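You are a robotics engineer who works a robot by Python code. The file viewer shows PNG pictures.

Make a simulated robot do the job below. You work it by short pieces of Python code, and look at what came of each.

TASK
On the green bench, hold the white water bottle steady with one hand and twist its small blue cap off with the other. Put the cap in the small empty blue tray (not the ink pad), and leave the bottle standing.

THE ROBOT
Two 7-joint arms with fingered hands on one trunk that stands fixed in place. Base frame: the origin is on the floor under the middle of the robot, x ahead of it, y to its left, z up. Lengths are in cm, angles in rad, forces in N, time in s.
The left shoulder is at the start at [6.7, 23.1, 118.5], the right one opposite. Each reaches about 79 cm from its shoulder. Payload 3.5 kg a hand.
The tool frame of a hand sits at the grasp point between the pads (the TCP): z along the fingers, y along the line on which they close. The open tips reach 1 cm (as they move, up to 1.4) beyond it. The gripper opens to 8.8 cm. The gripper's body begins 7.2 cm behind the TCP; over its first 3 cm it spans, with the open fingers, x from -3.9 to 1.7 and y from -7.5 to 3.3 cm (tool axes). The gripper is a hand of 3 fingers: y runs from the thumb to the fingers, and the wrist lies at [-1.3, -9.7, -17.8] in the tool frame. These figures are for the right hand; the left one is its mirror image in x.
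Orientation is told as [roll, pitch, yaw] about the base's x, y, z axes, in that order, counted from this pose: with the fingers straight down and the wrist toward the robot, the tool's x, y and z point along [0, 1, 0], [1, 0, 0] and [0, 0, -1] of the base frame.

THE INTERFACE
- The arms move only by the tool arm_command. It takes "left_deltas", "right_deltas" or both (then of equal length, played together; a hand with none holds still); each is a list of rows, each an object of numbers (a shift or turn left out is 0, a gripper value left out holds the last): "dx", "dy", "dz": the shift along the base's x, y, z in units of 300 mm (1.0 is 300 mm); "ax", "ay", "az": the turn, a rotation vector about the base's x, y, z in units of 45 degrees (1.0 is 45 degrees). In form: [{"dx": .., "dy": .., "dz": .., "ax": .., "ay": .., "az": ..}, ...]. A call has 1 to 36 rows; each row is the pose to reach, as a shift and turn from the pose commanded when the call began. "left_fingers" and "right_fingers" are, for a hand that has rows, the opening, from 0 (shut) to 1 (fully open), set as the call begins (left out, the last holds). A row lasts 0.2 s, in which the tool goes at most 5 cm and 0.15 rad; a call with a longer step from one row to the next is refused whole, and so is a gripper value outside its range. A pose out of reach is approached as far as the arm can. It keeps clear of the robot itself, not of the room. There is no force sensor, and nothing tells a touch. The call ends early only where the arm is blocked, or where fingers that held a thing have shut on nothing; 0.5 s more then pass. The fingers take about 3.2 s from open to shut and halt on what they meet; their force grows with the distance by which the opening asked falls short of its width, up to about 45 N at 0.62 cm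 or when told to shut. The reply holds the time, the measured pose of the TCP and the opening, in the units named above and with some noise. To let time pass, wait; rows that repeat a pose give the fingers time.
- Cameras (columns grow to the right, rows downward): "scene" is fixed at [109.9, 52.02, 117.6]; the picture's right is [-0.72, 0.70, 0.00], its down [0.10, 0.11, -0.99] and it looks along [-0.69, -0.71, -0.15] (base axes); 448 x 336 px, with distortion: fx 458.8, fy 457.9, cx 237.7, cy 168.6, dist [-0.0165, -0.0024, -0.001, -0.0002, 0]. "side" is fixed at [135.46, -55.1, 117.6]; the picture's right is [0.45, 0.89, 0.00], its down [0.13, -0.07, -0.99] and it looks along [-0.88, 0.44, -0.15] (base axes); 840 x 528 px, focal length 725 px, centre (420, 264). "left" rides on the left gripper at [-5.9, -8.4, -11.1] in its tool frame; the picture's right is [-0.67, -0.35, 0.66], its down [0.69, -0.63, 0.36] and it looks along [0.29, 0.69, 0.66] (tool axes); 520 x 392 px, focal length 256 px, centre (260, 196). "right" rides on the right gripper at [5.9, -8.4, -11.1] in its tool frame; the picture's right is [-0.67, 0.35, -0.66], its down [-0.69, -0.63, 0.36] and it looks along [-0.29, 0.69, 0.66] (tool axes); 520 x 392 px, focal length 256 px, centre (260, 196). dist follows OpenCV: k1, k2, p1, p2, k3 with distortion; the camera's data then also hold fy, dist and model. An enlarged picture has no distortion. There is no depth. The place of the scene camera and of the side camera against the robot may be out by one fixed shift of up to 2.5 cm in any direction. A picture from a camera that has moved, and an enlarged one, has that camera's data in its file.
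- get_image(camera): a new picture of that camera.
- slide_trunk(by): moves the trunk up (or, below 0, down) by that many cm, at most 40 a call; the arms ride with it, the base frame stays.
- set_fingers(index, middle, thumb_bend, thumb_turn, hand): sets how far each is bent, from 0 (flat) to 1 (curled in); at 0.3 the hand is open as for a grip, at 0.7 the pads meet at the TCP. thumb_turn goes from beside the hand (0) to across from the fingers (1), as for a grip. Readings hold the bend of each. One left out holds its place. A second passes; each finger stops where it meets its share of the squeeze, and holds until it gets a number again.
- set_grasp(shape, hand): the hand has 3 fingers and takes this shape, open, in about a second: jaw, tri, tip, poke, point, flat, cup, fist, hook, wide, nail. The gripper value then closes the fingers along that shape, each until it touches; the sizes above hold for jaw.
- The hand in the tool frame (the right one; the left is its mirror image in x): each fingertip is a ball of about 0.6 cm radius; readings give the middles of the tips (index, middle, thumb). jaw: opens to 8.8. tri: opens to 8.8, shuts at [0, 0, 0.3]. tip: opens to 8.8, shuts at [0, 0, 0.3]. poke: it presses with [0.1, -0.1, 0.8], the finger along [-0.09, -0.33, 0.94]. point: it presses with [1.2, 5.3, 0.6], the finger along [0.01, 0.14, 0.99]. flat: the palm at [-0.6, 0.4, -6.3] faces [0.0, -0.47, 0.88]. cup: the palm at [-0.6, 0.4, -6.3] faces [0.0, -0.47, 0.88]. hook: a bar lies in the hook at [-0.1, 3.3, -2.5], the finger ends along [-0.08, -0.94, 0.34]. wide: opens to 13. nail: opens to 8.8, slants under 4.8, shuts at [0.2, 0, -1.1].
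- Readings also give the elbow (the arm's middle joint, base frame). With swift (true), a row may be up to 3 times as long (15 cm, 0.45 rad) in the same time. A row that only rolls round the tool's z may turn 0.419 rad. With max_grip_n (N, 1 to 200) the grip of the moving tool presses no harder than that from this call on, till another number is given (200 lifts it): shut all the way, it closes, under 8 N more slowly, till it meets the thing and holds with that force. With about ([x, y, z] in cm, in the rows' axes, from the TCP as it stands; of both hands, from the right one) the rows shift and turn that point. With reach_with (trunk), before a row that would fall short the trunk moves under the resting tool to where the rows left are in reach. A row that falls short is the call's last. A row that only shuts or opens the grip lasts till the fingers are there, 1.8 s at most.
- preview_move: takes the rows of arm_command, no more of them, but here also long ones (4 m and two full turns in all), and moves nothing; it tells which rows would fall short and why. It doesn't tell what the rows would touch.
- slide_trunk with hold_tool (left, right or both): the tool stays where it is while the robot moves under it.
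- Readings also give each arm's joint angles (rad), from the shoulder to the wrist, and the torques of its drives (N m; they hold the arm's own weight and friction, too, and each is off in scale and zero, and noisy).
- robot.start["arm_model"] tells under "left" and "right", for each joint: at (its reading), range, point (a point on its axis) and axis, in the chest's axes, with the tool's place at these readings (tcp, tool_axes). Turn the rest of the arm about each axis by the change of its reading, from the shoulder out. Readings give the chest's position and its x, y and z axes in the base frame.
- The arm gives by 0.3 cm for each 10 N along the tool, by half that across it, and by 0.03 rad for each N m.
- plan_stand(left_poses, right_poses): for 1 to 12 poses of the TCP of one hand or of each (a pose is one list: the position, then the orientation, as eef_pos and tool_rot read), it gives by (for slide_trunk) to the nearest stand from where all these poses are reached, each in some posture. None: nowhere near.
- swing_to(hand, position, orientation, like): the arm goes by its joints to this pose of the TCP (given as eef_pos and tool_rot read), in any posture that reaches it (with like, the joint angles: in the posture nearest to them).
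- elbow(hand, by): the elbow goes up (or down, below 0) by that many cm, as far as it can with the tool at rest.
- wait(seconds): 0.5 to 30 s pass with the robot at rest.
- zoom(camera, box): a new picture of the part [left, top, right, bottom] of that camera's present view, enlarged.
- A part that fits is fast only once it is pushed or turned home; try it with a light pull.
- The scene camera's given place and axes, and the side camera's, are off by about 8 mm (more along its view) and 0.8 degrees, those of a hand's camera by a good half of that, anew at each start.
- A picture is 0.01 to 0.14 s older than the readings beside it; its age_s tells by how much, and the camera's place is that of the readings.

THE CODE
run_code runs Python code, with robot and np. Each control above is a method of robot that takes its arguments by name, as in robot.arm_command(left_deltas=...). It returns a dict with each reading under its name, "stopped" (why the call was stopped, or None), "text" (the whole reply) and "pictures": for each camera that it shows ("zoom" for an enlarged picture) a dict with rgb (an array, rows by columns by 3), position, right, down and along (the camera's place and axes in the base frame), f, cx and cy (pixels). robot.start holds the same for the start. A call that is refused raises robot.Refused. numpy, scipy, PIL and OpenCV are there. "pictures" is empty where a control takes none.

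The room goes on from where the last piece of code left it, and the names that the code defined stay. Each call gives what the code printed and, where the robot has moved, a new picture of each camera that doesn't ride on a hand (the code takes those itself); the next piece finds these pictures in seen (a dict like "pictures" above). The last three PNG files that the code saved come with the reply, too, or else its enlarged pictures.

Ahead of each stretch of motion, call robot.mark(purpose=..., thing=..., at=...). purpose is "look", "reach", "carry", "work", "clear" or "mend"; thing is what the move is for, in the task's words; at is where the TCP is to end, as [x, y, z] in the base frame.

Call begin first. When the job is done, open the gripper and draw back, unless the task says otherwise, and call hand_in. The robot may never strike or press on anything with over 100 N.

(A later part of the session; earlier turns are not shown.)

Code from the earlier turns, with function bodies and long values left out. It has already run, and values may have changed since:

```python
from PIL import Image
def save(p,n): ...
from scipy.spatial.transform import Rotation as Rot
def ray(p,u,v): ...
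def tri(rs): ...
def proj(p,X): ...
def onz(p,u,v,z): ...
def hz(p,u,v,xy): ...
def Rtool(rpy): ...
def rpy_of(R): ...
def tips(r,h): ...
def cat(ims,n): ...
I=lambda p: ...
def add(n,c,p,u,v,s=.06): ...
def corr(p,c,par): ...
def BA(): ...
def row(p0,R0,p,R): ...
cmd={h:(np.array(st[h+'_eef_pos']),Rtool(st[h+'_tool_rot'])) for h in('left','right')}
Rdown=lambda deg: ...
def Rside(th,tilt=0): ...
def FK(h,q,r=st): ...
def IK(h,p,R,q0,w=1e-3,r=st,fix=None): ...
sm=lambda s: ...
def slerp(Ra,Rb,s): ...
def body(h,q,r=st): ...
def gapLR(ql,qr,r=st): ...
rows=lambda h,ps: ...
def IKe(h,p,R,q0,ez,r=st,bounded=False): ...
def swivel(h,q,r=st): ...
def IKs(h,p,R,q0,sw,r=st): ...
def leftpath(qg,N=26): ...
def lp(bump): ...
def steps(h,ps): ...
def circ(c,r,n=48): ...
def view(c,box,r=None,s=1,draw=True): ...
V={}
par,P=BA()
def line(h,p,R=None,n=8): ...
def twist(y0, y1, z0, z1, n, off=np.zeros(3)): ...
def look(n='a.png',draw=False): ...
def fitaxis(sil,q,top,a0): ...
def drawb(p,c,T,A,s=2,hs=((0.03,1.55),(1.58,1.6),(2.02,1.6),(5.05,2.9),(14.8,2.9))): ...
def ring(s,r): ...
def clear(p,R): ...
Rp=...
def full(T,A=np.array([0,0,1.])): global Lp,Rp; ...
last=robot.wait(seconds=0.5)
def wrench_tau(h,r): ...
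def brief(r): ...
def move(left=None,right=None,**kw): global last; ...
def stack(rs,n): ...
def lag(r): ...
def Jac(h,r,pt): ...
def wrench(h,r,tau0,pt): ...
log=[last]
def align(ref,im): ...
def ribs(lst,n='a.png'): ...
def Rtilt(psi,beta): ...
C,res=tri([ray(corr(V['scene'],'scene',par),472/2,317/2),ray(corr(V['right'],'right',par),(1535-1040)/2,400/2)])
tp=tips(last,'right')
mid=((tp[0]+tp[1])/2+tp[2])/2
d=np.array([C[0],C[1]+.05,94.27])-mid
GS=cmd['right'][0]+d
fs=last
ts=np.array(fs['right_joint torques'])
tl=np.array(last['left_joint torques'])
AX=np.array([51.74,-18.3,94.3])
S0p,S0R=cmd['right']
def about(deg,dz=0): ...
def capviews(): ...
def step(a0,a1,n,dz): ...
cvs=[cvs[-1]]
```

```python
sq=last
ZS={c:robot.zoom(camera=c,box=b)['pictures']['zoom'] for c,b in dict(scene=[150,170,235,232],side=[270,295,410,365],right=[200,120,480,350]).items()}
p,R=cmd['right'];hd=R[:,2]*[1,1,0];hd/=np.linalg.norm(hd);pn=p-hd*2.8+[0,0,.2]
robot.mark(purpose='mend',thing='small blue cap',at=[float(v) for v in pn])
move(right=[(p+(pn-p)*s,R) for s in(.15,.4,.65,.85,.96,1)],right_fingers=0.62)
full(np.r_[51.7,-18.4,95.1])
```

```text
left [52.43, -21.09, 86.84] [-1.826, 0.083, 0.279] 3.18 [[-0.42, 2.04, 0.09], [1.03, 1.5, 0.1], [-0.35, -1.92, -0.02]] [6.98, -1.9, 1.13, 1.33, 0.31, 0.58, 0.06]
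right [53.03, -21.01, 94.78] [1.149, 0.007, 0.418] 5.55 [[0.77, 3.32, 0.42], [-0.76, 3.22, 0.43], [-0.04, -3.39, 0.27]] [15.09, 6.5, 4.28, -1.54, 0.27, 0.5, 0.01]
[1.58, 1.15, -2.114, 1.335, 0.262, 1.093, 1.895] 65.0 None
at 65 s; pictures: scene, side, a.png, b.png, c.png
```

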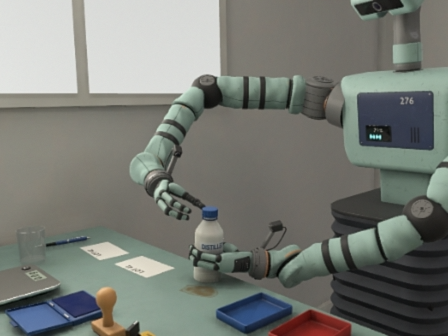

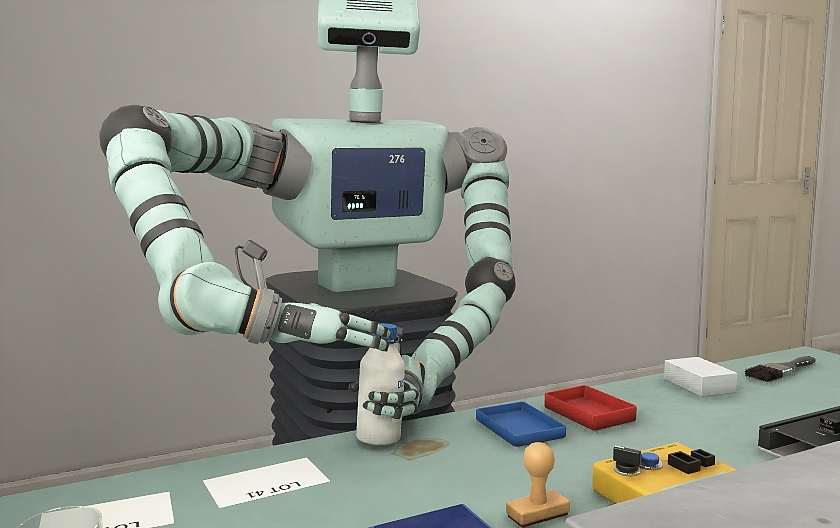

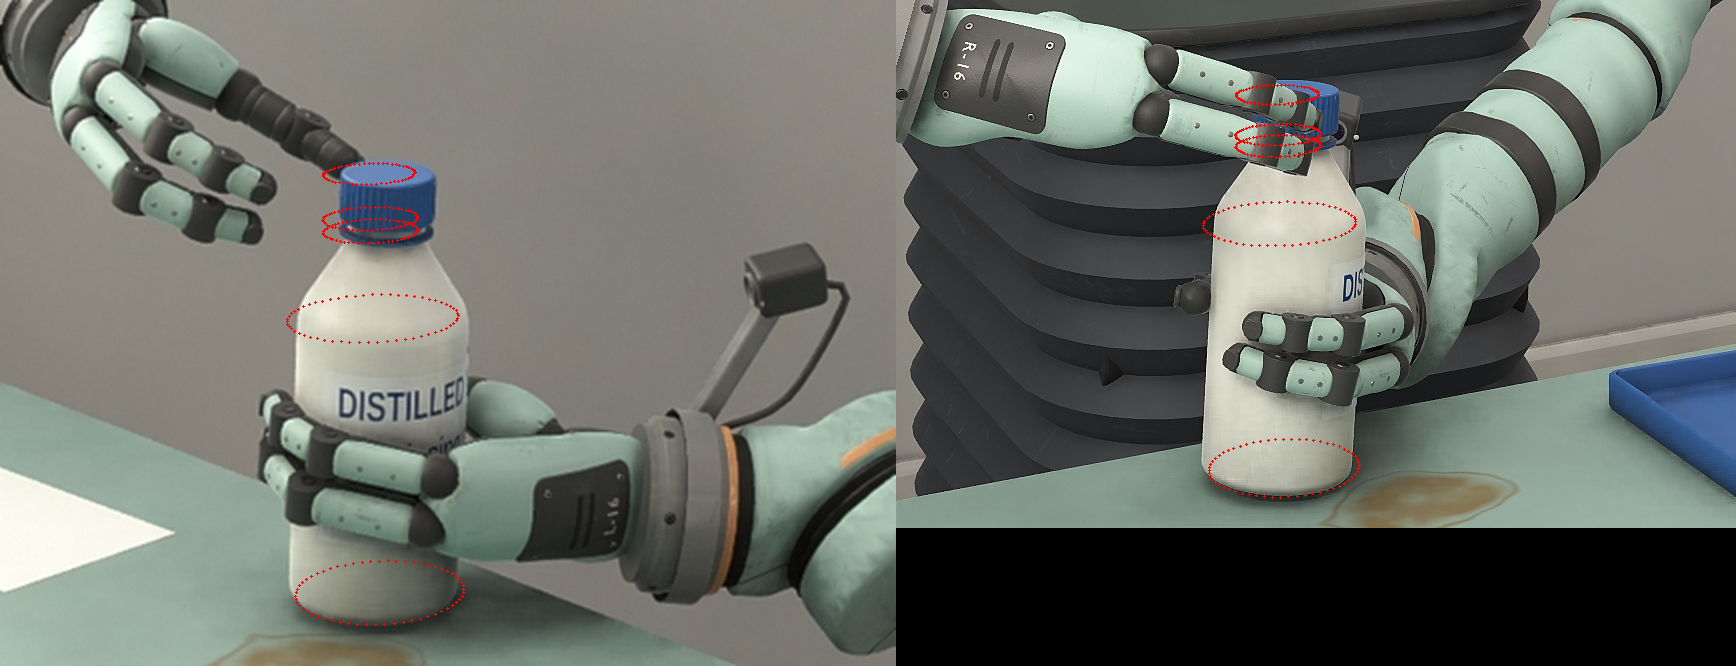

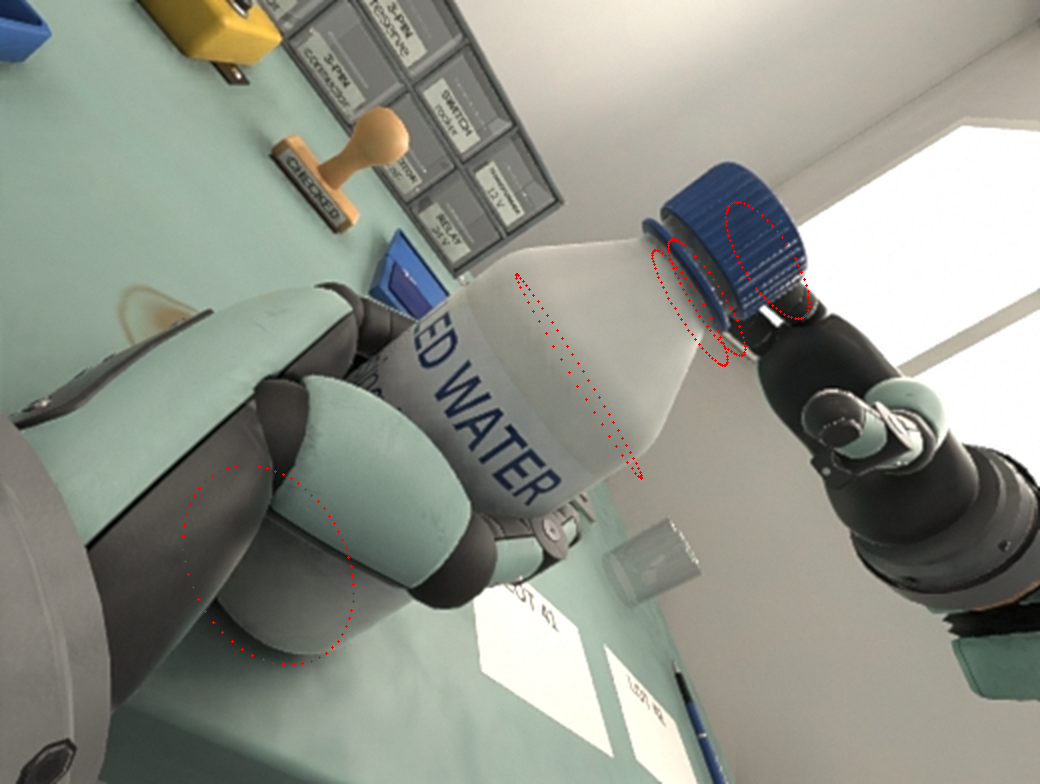

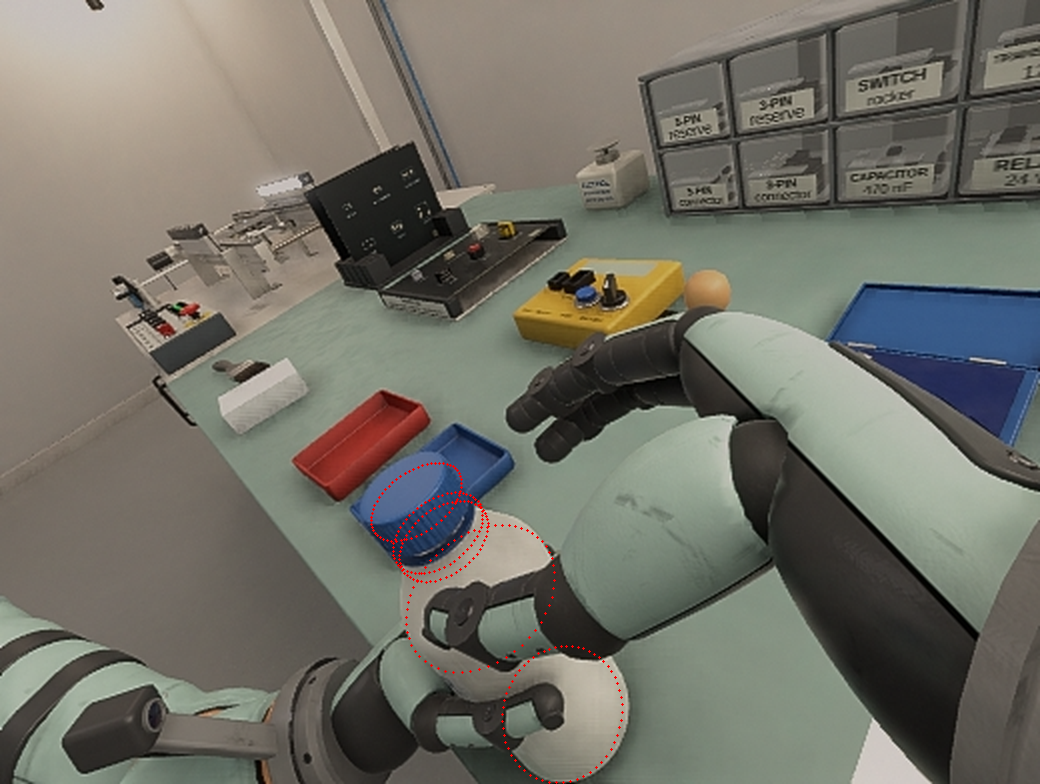

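```python
fo=last
ZO={c:robot.zoom(camera=c,box=b)['pictures']['zoom'] for c,b in dict(scene=[140,165,225,228],side=[255,290,405,365],right=[200,130,520,392],left=[360,130,520,320]).items()}
up=lambda p,s:I(p).resize((p['rgb'].shape[1]*s,p['rgb'].shape[0]*s),Image.LANCZOS)
gam=lambda im:im.point(lambda v:int(255*(v/255)**.6))
cat([gam(up(ZO['scene'],2)),gam(up(ZO['side'],1))],'a.png');cat([gam(up(ZS['scene'],2)),gam(up(ZS['side'],1))],'b.png');cat([gam(up(ZO['right'],2)),gam(up(ZO['left'],1))],'c.png')
```

```text
at 65 s; pictures: a.png, b.png, c.png
```

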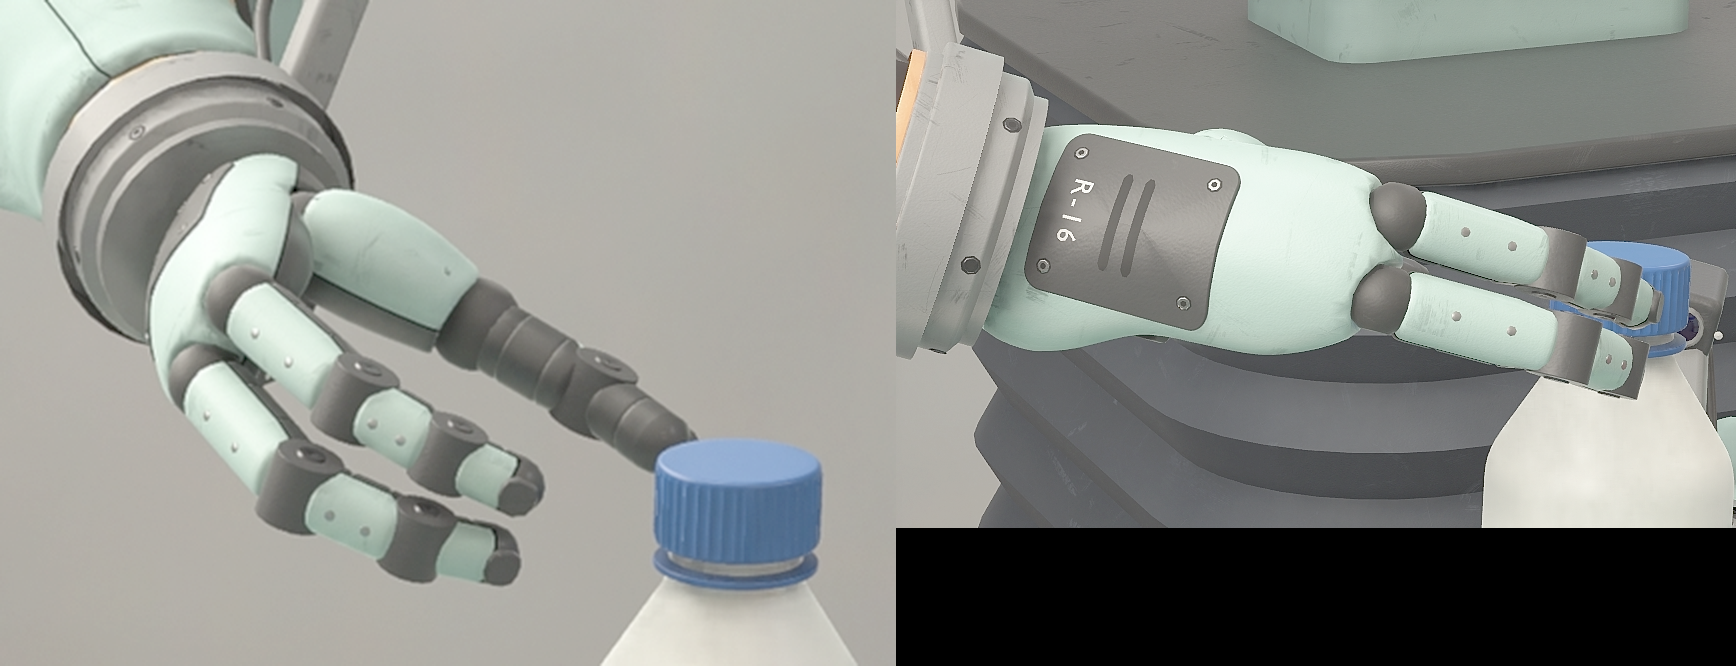

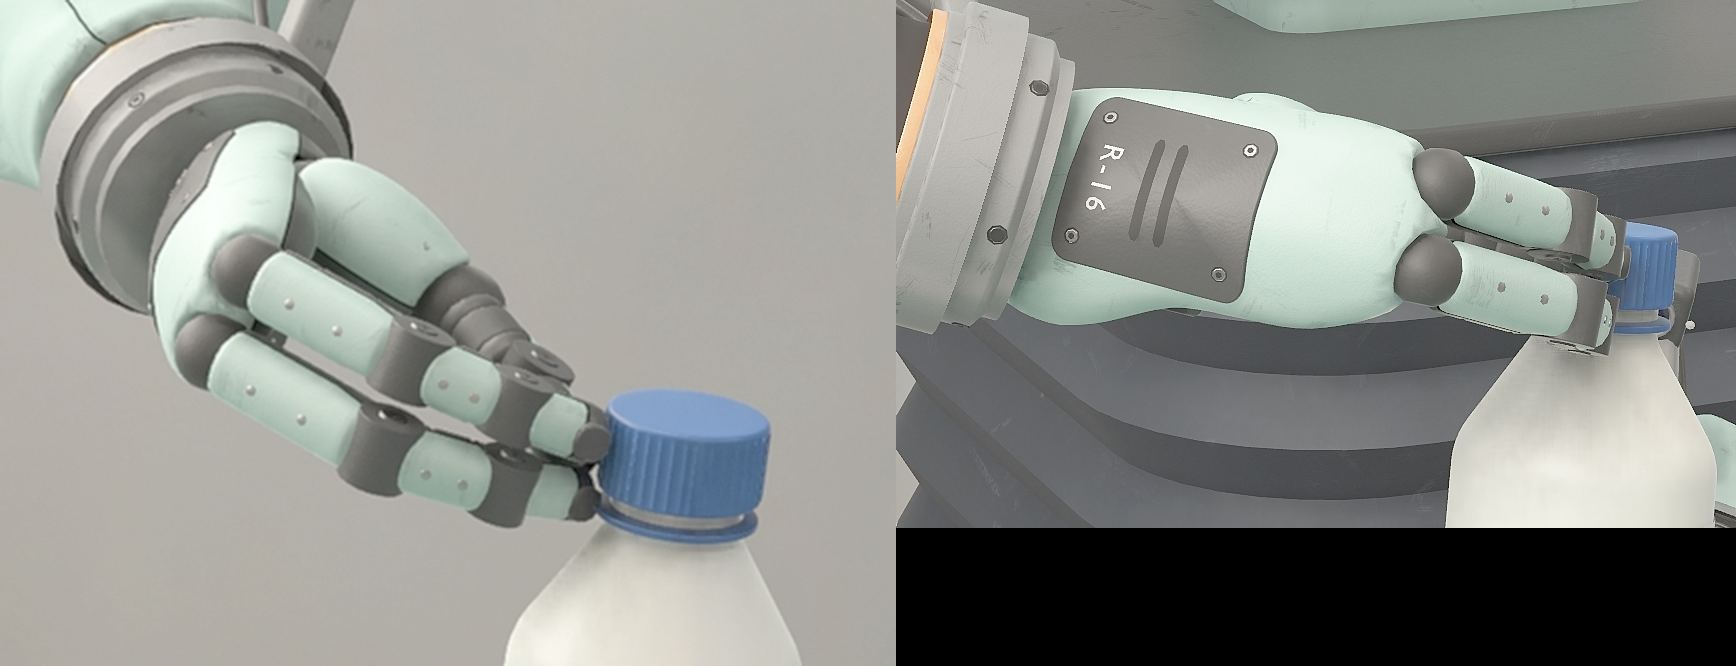

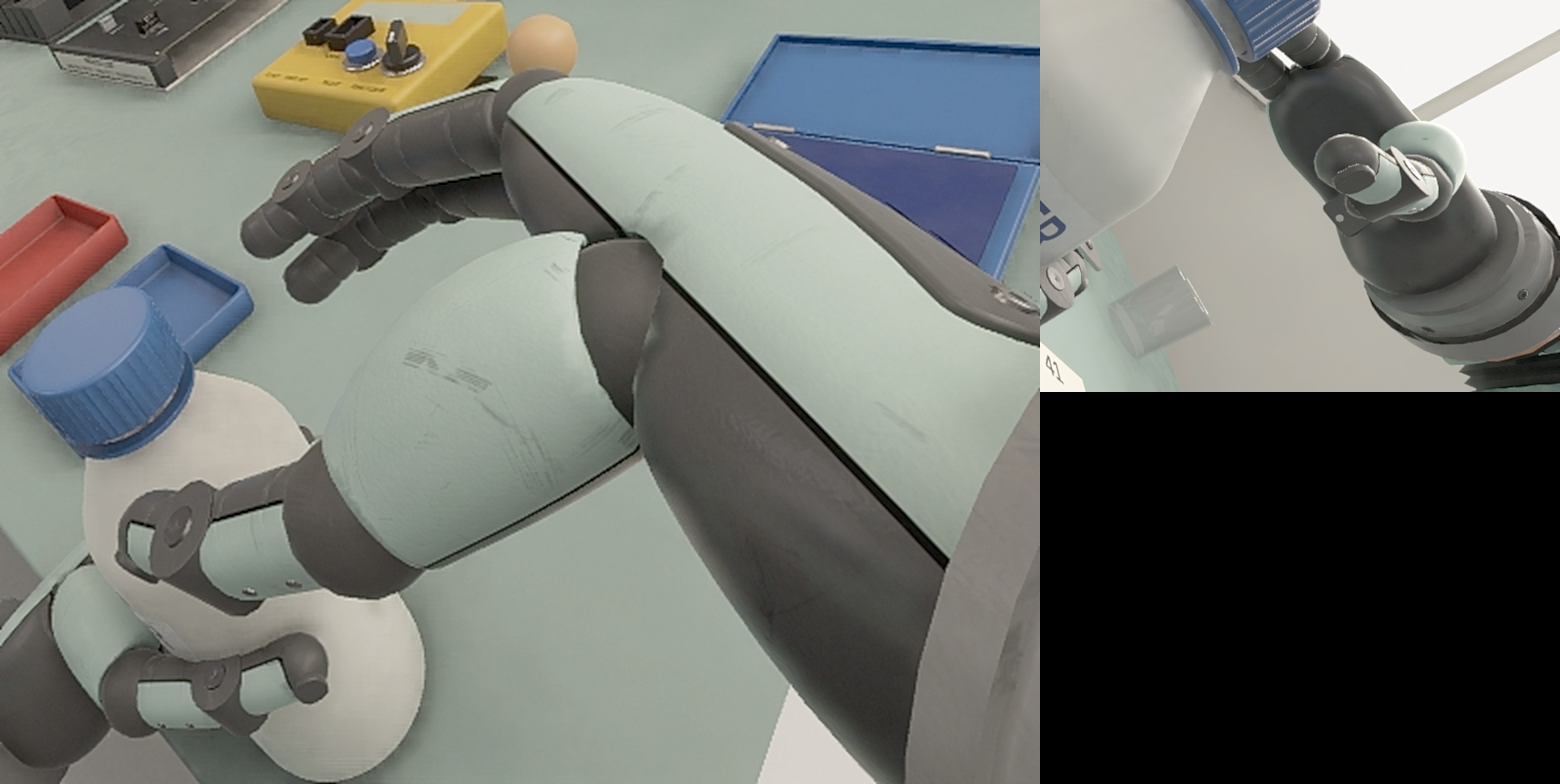

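```python
def tl_(r,X,h='right'):return Rtool(r[h+'_tool_rot']).T@(np.array(X)-r[h+'_eef_pos'])
def T3(Zs,r,**k):
    rs=[]
    for c,(u,v) in k.items():
        if c in('scene','right'):u/=2;v/=2
        if c=='side':u-=896
        rs.append(ray(corr(Zs[c],c,par),u,v))
    X,res=tri(rs);return tl_(r,X),round(float(np.abs(res).max()),2)
print('open')
print('iMCP',T3(ZO,fo,scene=(238,300),side=(1402,216)))
print('mMCP',T3(ZO,fo,scene=(203,378),side=(1387,298)))
print('iPIP',T3(ZO,fo,scene=(355,400),side=(1560,265)),T3(ZO,fo,scene=(368,369),right=(362,136)))
print('mPIP',T3(ZO,fo,scene=(299,485),side=(1571,348)))
print('iDIP',T3(ZO,fo,scene=(447,455),side=(1612,290)),T3(ZO,fo,scene=(460,426),right=(293,184)))
print('mDIP',T3(ZO,fo,scene=(417,538),side=(1622,368)))
print('tIPhub',T3(ZO,fo,scene=(607,361),right=(178,524)))
print('tMP',T3(ZO,fo,scene=(478,324),right=(365,517)))
print('tCMC',T3(ZO,fo,scene=(285,245),right=(632,338)))
print('closed')
print('iPIP',T3(ZS,sq,scene=(408,360),side=(1570,225)))
print('mPIP',T3(ZS,sq,scene=(381,448),side=(1580,315)))
print('iDIP',T3(ZS,sq,scene=(517,405),side=(1600,247)))
def onx(p,c,r,u,v,x):
    o,d=ray(corr(p,c,par),u,v);R=Rtool(r['right_tool_rot']);o=tl_(r,o);d=R.T@d;return o+d*(x-o[0])/d[0]
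print('tIP',onx(ZS['scene'],'scene',sq,540/2,355/2,.6),'tMP',onx(ZS['scene'],'scene',sq,459/2,305/2,.3))
q={c:corr(V[c],c,par) for c in('scene','side')};q['right']=corr(Rp,'right',par)
top,res=tri([ray(q['right'],404/2,487/2),ray(q['scene'],389/2,172/2)]);print(top,res)
sil=[('scene',297/2,335/2),('scene',295/2,380/2),('scene',291/2,530/2),('scene',290/2,580/2),('scene',468/2,335/2),('scene',468/2,370/2),('scene',458/2,580/2),
     ('side',1213-896,235),('side',1208-896,330),('side',1202-896,455),('side',1366-896,235),('side',1353-896,450)]
T,A=fitaxis(sil,q,top,[0,0]);print(T,A*100,np.degrees(np.arccos(A[2])),'base',T-A*15.1)
gam(up(ZS['right'],2)).save('a.png')
```

```text
open
iMCP (array([ 0.83,  2.62, -6.62]), 0.02)
mMCP (array([-0.88,  2.86, -6.64]), 0.03)
iPIP (array([ 0.85,  3.96, -2.99]), 0.03) (array([ 1.43,  3.73, -3.15]), 0.06)
mPIP (array([-0.8 ,  4.92, -3.03]), 0.05)
iDIP (array([ 0.73,  3.76, -0.92]), 0.02) (array([ 1.29,  3.67, -1.03]), 0.09)
mDIP (array([-0.81,  4.37, -0.64]), 0.05)
tIPhub (array([ 0.64, -3.78, -1.54]), 0.06)
tMP (array([ 0.01, -3.59, -4.47]), 0.12)
tCMC (array([ 0.28, -2.01, -8.16]), 0.06)
closed
iPIP (array([ 0.92,  2.61, -2.77]), 0.03)
mPIP (array([-0.74,  3.17, -2.4 ]), 0.09)
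iDIP (array([ 0.82,  1.75, -0.71]), 0.04)
tIP [ 0.6  -1.36 -1.82] tMP [ 0.3  -2.21 -4.13]
[ 51.69 -17.52  95.21] [array([-0.09,  0.06,  0.05]), array([ 0.09, -0.06, -0.05])]
[-0.04  0.01 -0.    0.01  0.04  0.03  0.01  0.02  0.07  0.02  0.04  0.03  0.01  0.03  0.03]
[ 51.61 -17.51  95.21] [-0.59  8.19 99.66] 4.7114504675599935 base [ 51.7  -18.74  80.16]
at 65 s; pictures: a.png
```

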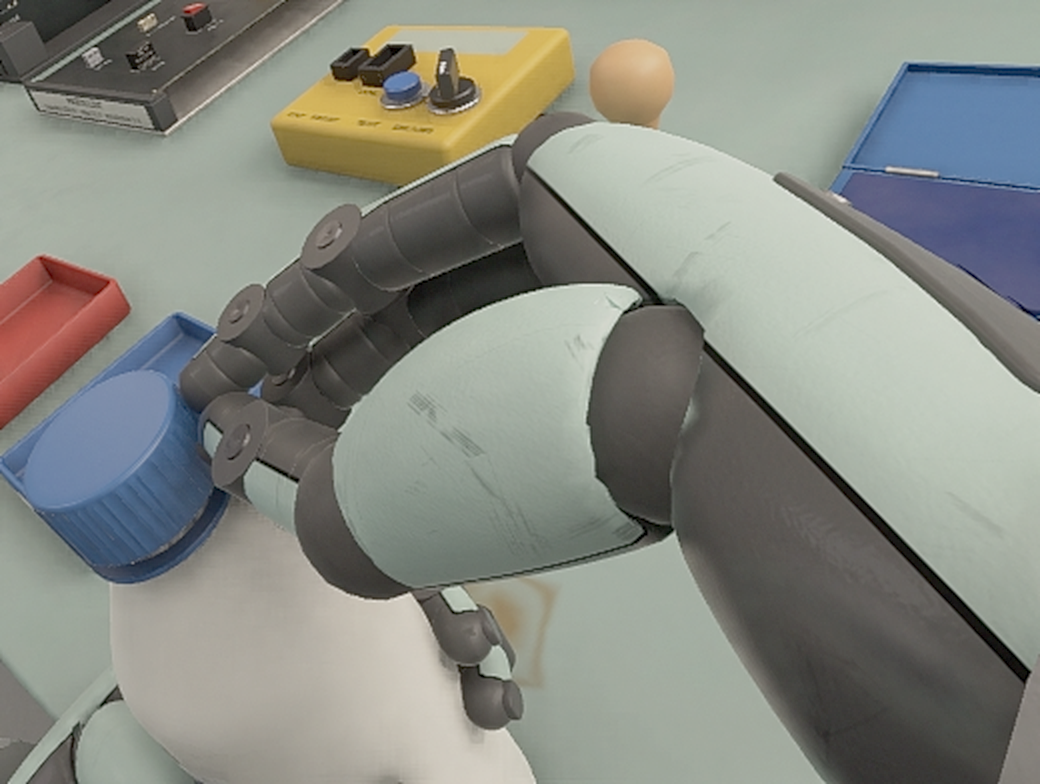

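```python
for r in log+[sq]:print(r['right_bend'],r['right_fingertips'][2])
base=T-A*15.1
rv=np.cross(A,[0,0,1]);rv=rv/np.linalg.norm(rv)*np.arccos(A[2]);D=Rot.from_rotvec(rv).as_matrix()
c0,Rc0=cmd['left'];pn=base+D@(c0-base)+[0,0,-.1]
BETA=72;RR=Rtilt(10,BETA);locR=np.array([.95,.35,-4.35])
CC=np.r_[base[:2],94.3];pr_=CC-RR@(locR+[-.25,-.2,1.1])
print(clear(pn,D@Rc0),pr_)
pl=line('left',pn,D@Rc0,5);pl+=[pl[-1]]*6;pr=line('right',pr_,RR,11)
tx=robot.preview_move(left_deltas=rows('left',pl),right_deltas=rows('right',pr))['text'];print(tx)
if tx.startswith('every'):
    robot.mark(purpose='mend',thing='small blue cap',at=[float(v) for v in pr_])
    move(pl,pr,left_fingers=0,max_grip_n=200);print(last['left_bend'])
    full(np.r_[base[:2],95.1])
```

```text
[0.59, 0.61, 0.6, 1.0] [0.01, -1.77, 0.18]
[0.59, 0.63, 0.59, 0.97] [0.56, -1.71, 0.21]
[0.59, 0.63, 0.58, 0.96] [0.72, -1.72, 0.15]
[0.59, 0.64, 0.59, 0.96] [0.72, -1.72, 0.15]
[0.59, 0.65, 0.59, 0.94] [0.83, -1.78, 0.21]
[0.59, 0.67, 0.59, 0.91] [1.14, -1.69, 0.24]
[0.59, 0.68, 0.6, 0.9] [1.42, -1.58, 0.14]
[0.72, 0.7, 0.67, 1.0] [-0.09, 0.47, -0.76]
1.2196155584215769 [ 51.05 -15.94  92.63]
every row is in reach
left fingertips at the last pose, as now bent (base frame): [[54.2, -20.8, 86.6], [53.7, -21.2, 85.2], [50.4, -21.9, 86.7]]
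right fingertips at the last pose, as now bent (base frame): [[54.1, -14.7, 93.4], [54.2, -15.1, 92.0], [47.5, -16.2, 92.7]]
left [52.49, -21.49, 86.52] [-1.751, 0.065, 0.287] 3.1 [[-0.37, 2.01, 0.05], [0.97, 1.39, -0.01], [-0.14, -1.8, -0.05]] [7.11, -0.63, 1.44, 0.92, 0.4, 0.45, -0.09]
right [50.91, -15.81, 92.79] [1.254, 0.002, 0.175] 5.55 [[0.77, 3.32, 0.42], [-0.76, 3.22, 0.43], [-0.04, -3.39, 0.27]] [13.42, 6.25, 5.02, -0.44, 0.1, 0.69, -0.02]
[1.395, 1.234, -1.89, 1.684, 0.749, 0.66, 1.674] 67.6 None
[0.6, 0.66, 0.56, 0.99]
at 68 s; pictures: scene, side, a.png, b.png, c.png
```

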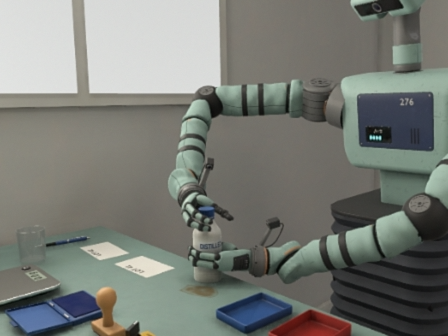

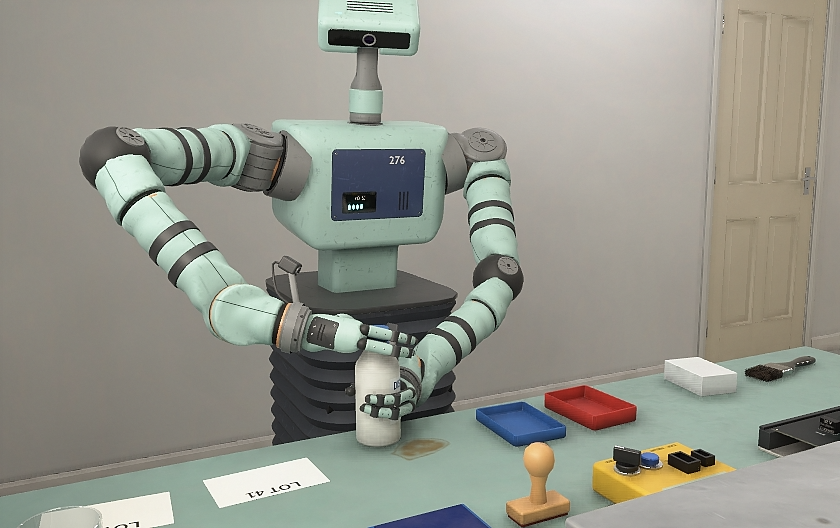

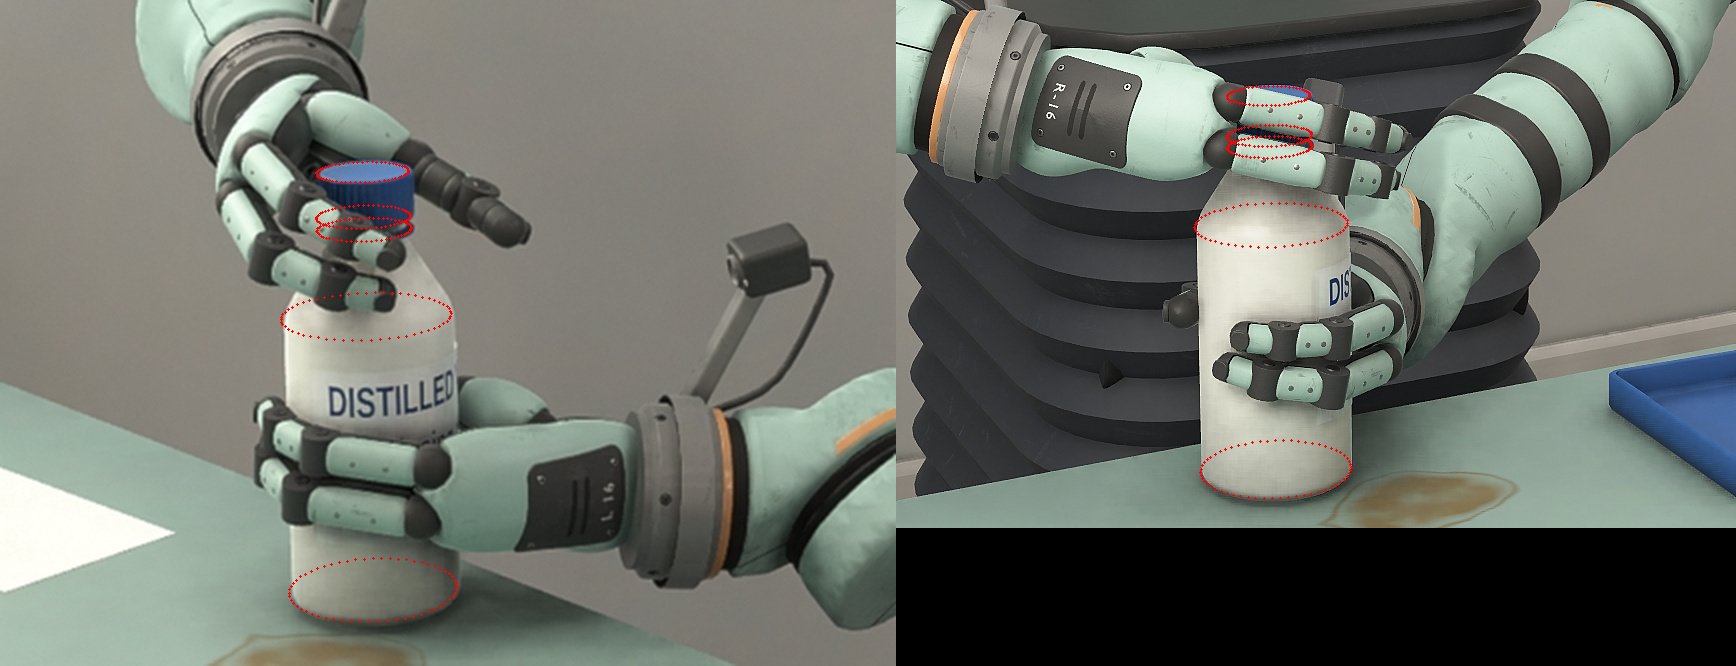

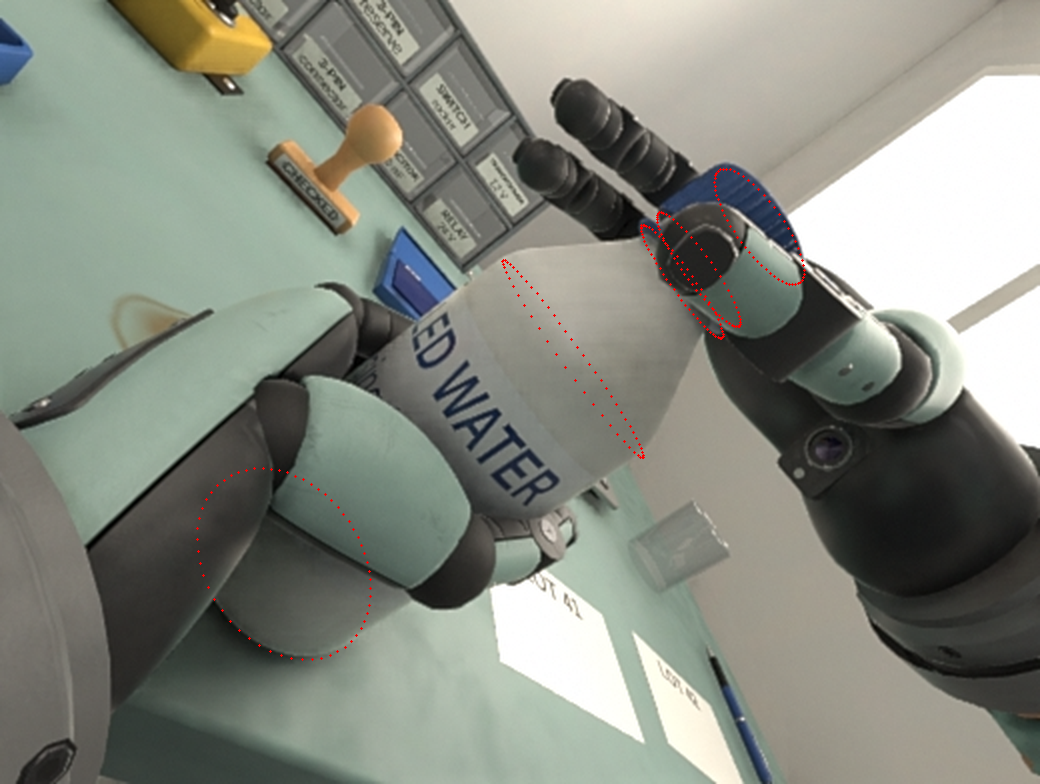

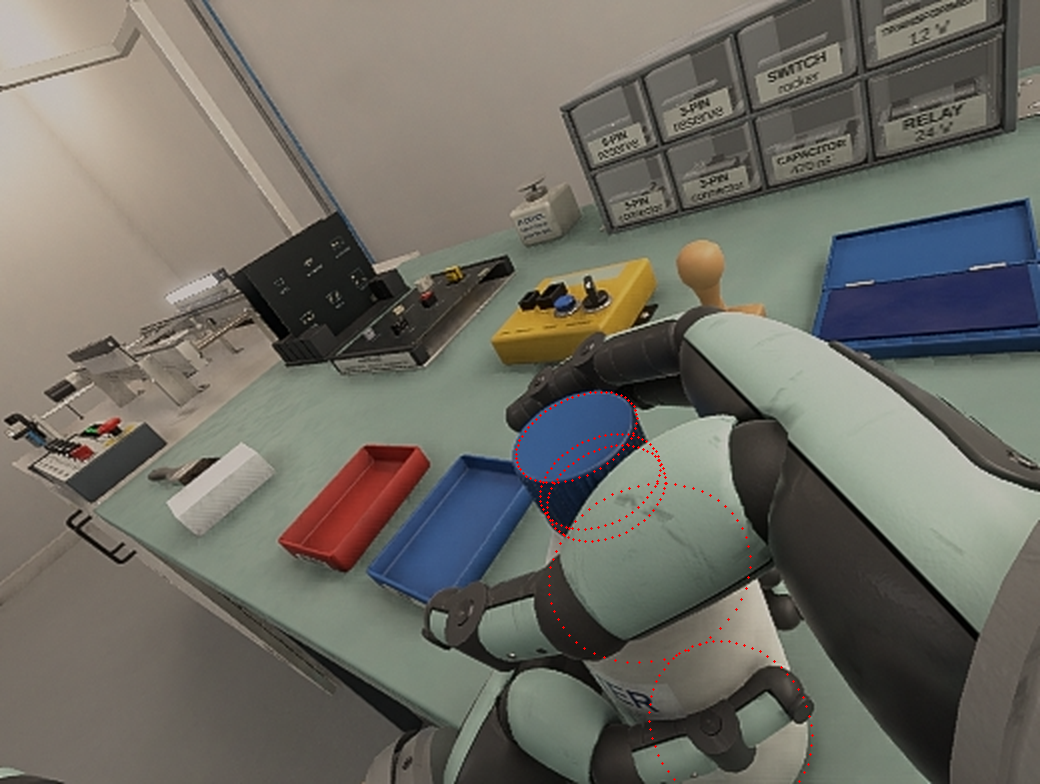

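```python
C=np.array([51.66,-18.7,95.1]);CC=C-[0,0,.78]
off=cmd['right'][0]-last['right_eef_pos'];print(off,tl_(last,CC))
GR=CC-RR@locR+off*.7
robot.mark(purpose='reach',thing='small blue cap',at=[float(v) for v in GR])
move(right=line('right',GR,RR,3));fr_=last
last=robot.set_fingers(hand='right',index=.66,middle=.4,thumb_bend=.63,thumb_turn=.88);brief(last);print(last['right_bend'],tl_(last,CC))
def look(n='a.png',draw=False):
    V['scene'],a=view('scene',[165,180,245,240],s=2,draw=draw);V['side'],b=view('side',[325,300,425,365],draw=draw)
    V['right'],d=view('right',[200,130,420,330],s=2,draw=draw);V['left'],c=view('left',[270,50,490,250],s=2,draw=draw)
    stack([[gam(a),gam(b)],[gam(c).resize((868,654)),gam(d).resize((868,654))]],n)
look()
```

```text
[ 0.14 -0.13 -0.16] [ 0.53  0.23 -3.31]
left [52.38, -21.44, 86.39] [-1.749, 0.075, 0.29] 3.07 [[-0.74, 1.91, 0.01], [0.89, 1.38, 0.09], [-0.14, -1.8, -0.05]] [8.6, -0.05, 2.25, 0.68, 0.25, 0.16, -0.23]
right [50.65, -15.01, 92.06] [1.254, 0.002, 0.175] 5.55 [[0.77, 3.32, 0.42], [-0.76, 3.22, 0.43], [-0.04, -3.39, 0.27]] [12.65, 6.29, 5.45, -0.66, 0.11, 0.72, -0.1]
[1.368, 1.213, -1.869, 1.686, 0.777, 0.641, 1.642] 68.6 None
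left [52.36, -21.43, 86.36] [-1.748, 0.079, 0.29] 3.06 [[-0.82, 1.86, -0.05], [0.89, 1.38, 0.09], [-0.14, -1.8, -0.05]] [9.16, 0.59, 2.38, 0.96, 0.12, 0.07, -0.24]
right [50.66, -15.03, 92.06] [1.254, 0.002, 0.175] 1.18 [[0.52, 1.01, 0.27], [-0.85, 3.82, 0.45], [1.3, -1.61, 0.4]] [12.87, 6.32, 5.43, -0.32, 0.09, 0.58, -0.03]
[1.368, 1.213, -1.869, 1.686, 0.777, 0.641, 1.642] 69.4 None
[0.67, 0.4, 0.64, 0.93] [ 0.97  0.34 -4.3 ]
at 69 s; pictures: scene, side, a.png
```

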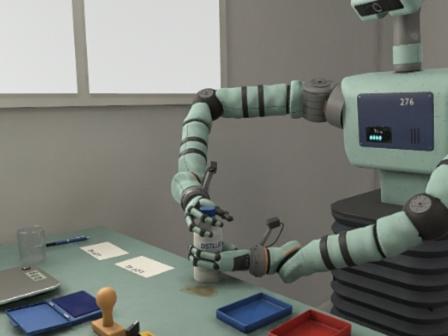

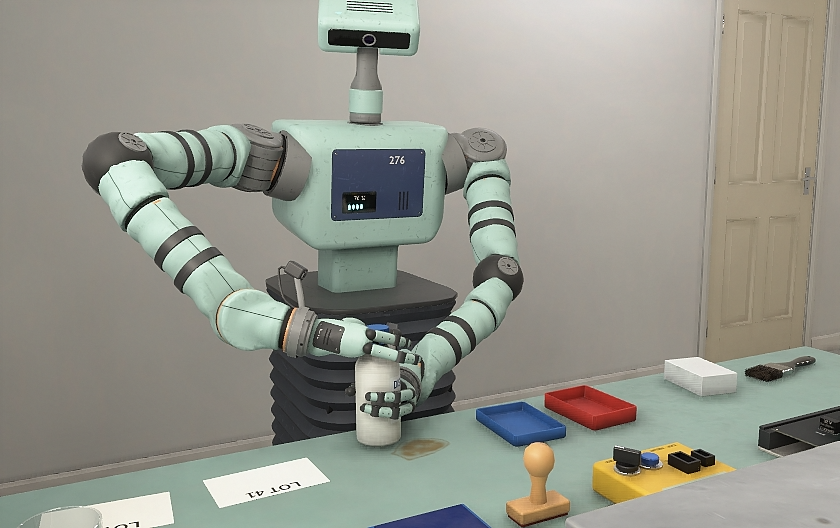

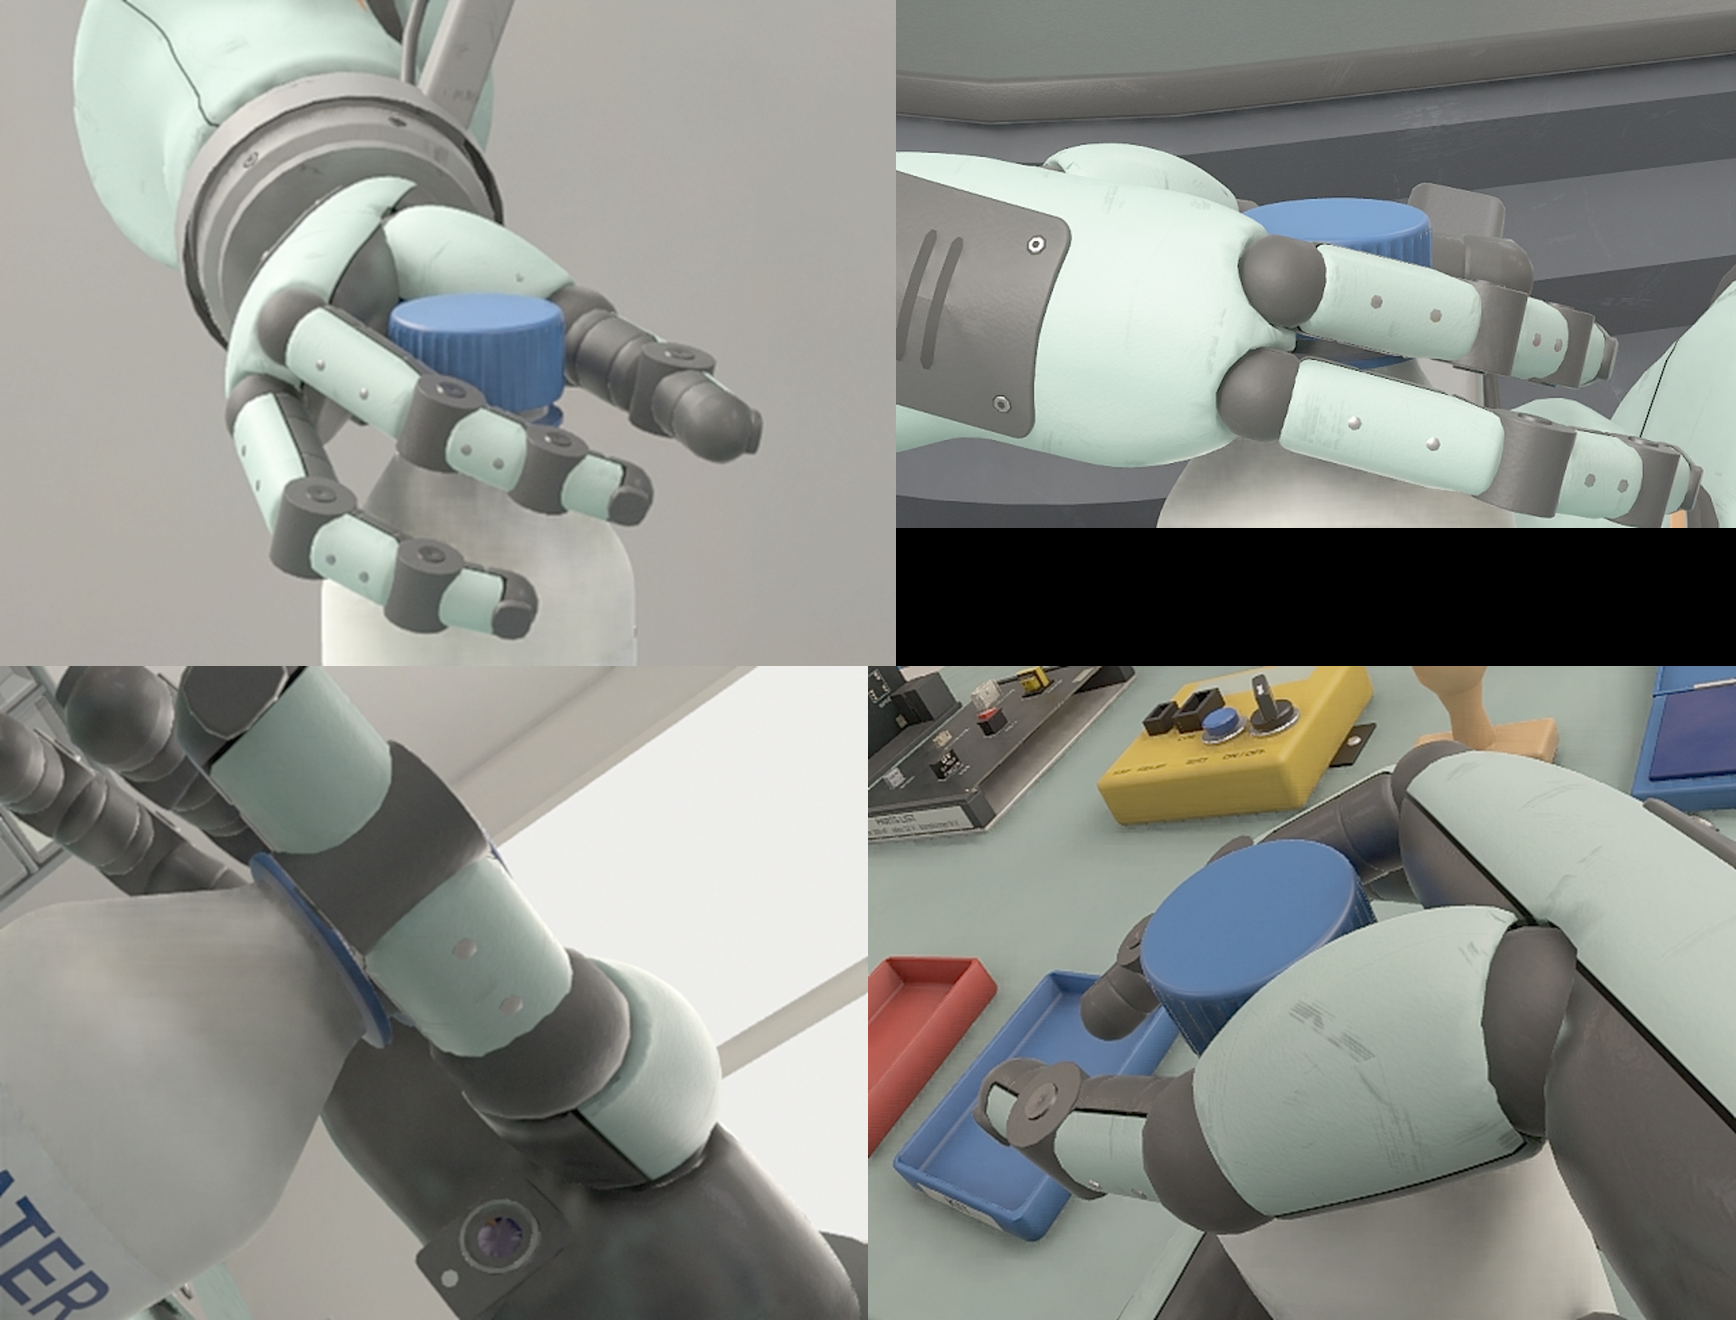

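```python
pre=last
last=robot.set_fingers(hand='right',index=1.0,thumb_bend=1.0,thumb_turn=.85);brief(last);print(last['right_bend'])
look()
```

```text
left [52.39, -21.76, 86.38] [-1.737, 0.074, 0.293] 3.07 [[-0.81, 1.84, 0.1], [1.03, 1.36, -0.04], [-0.42, -1.9, -0.01]] [7.59, 3.39, 3.29, -0.65, 0.78, -0.02, 0.16]
right [50.91, -14.96, 91.76] [1.254, -0.01, 0.176] 2.79 [[0.28, -1.14, -1.2], [-0.85, 3.82, 0.45], [1.95, 2.25, -3.35]] [16.16, 8.9, 8.42, 1.75, 0.54, 3.2, 0.98]
[1.353, 1.21, -1.855, 1.682, 0.782, 0.644, 1.616] 70.7 None
[0.8, 0.4, 1.0, 0.69]
at 71 s; pictures: scene, side, a.png
```

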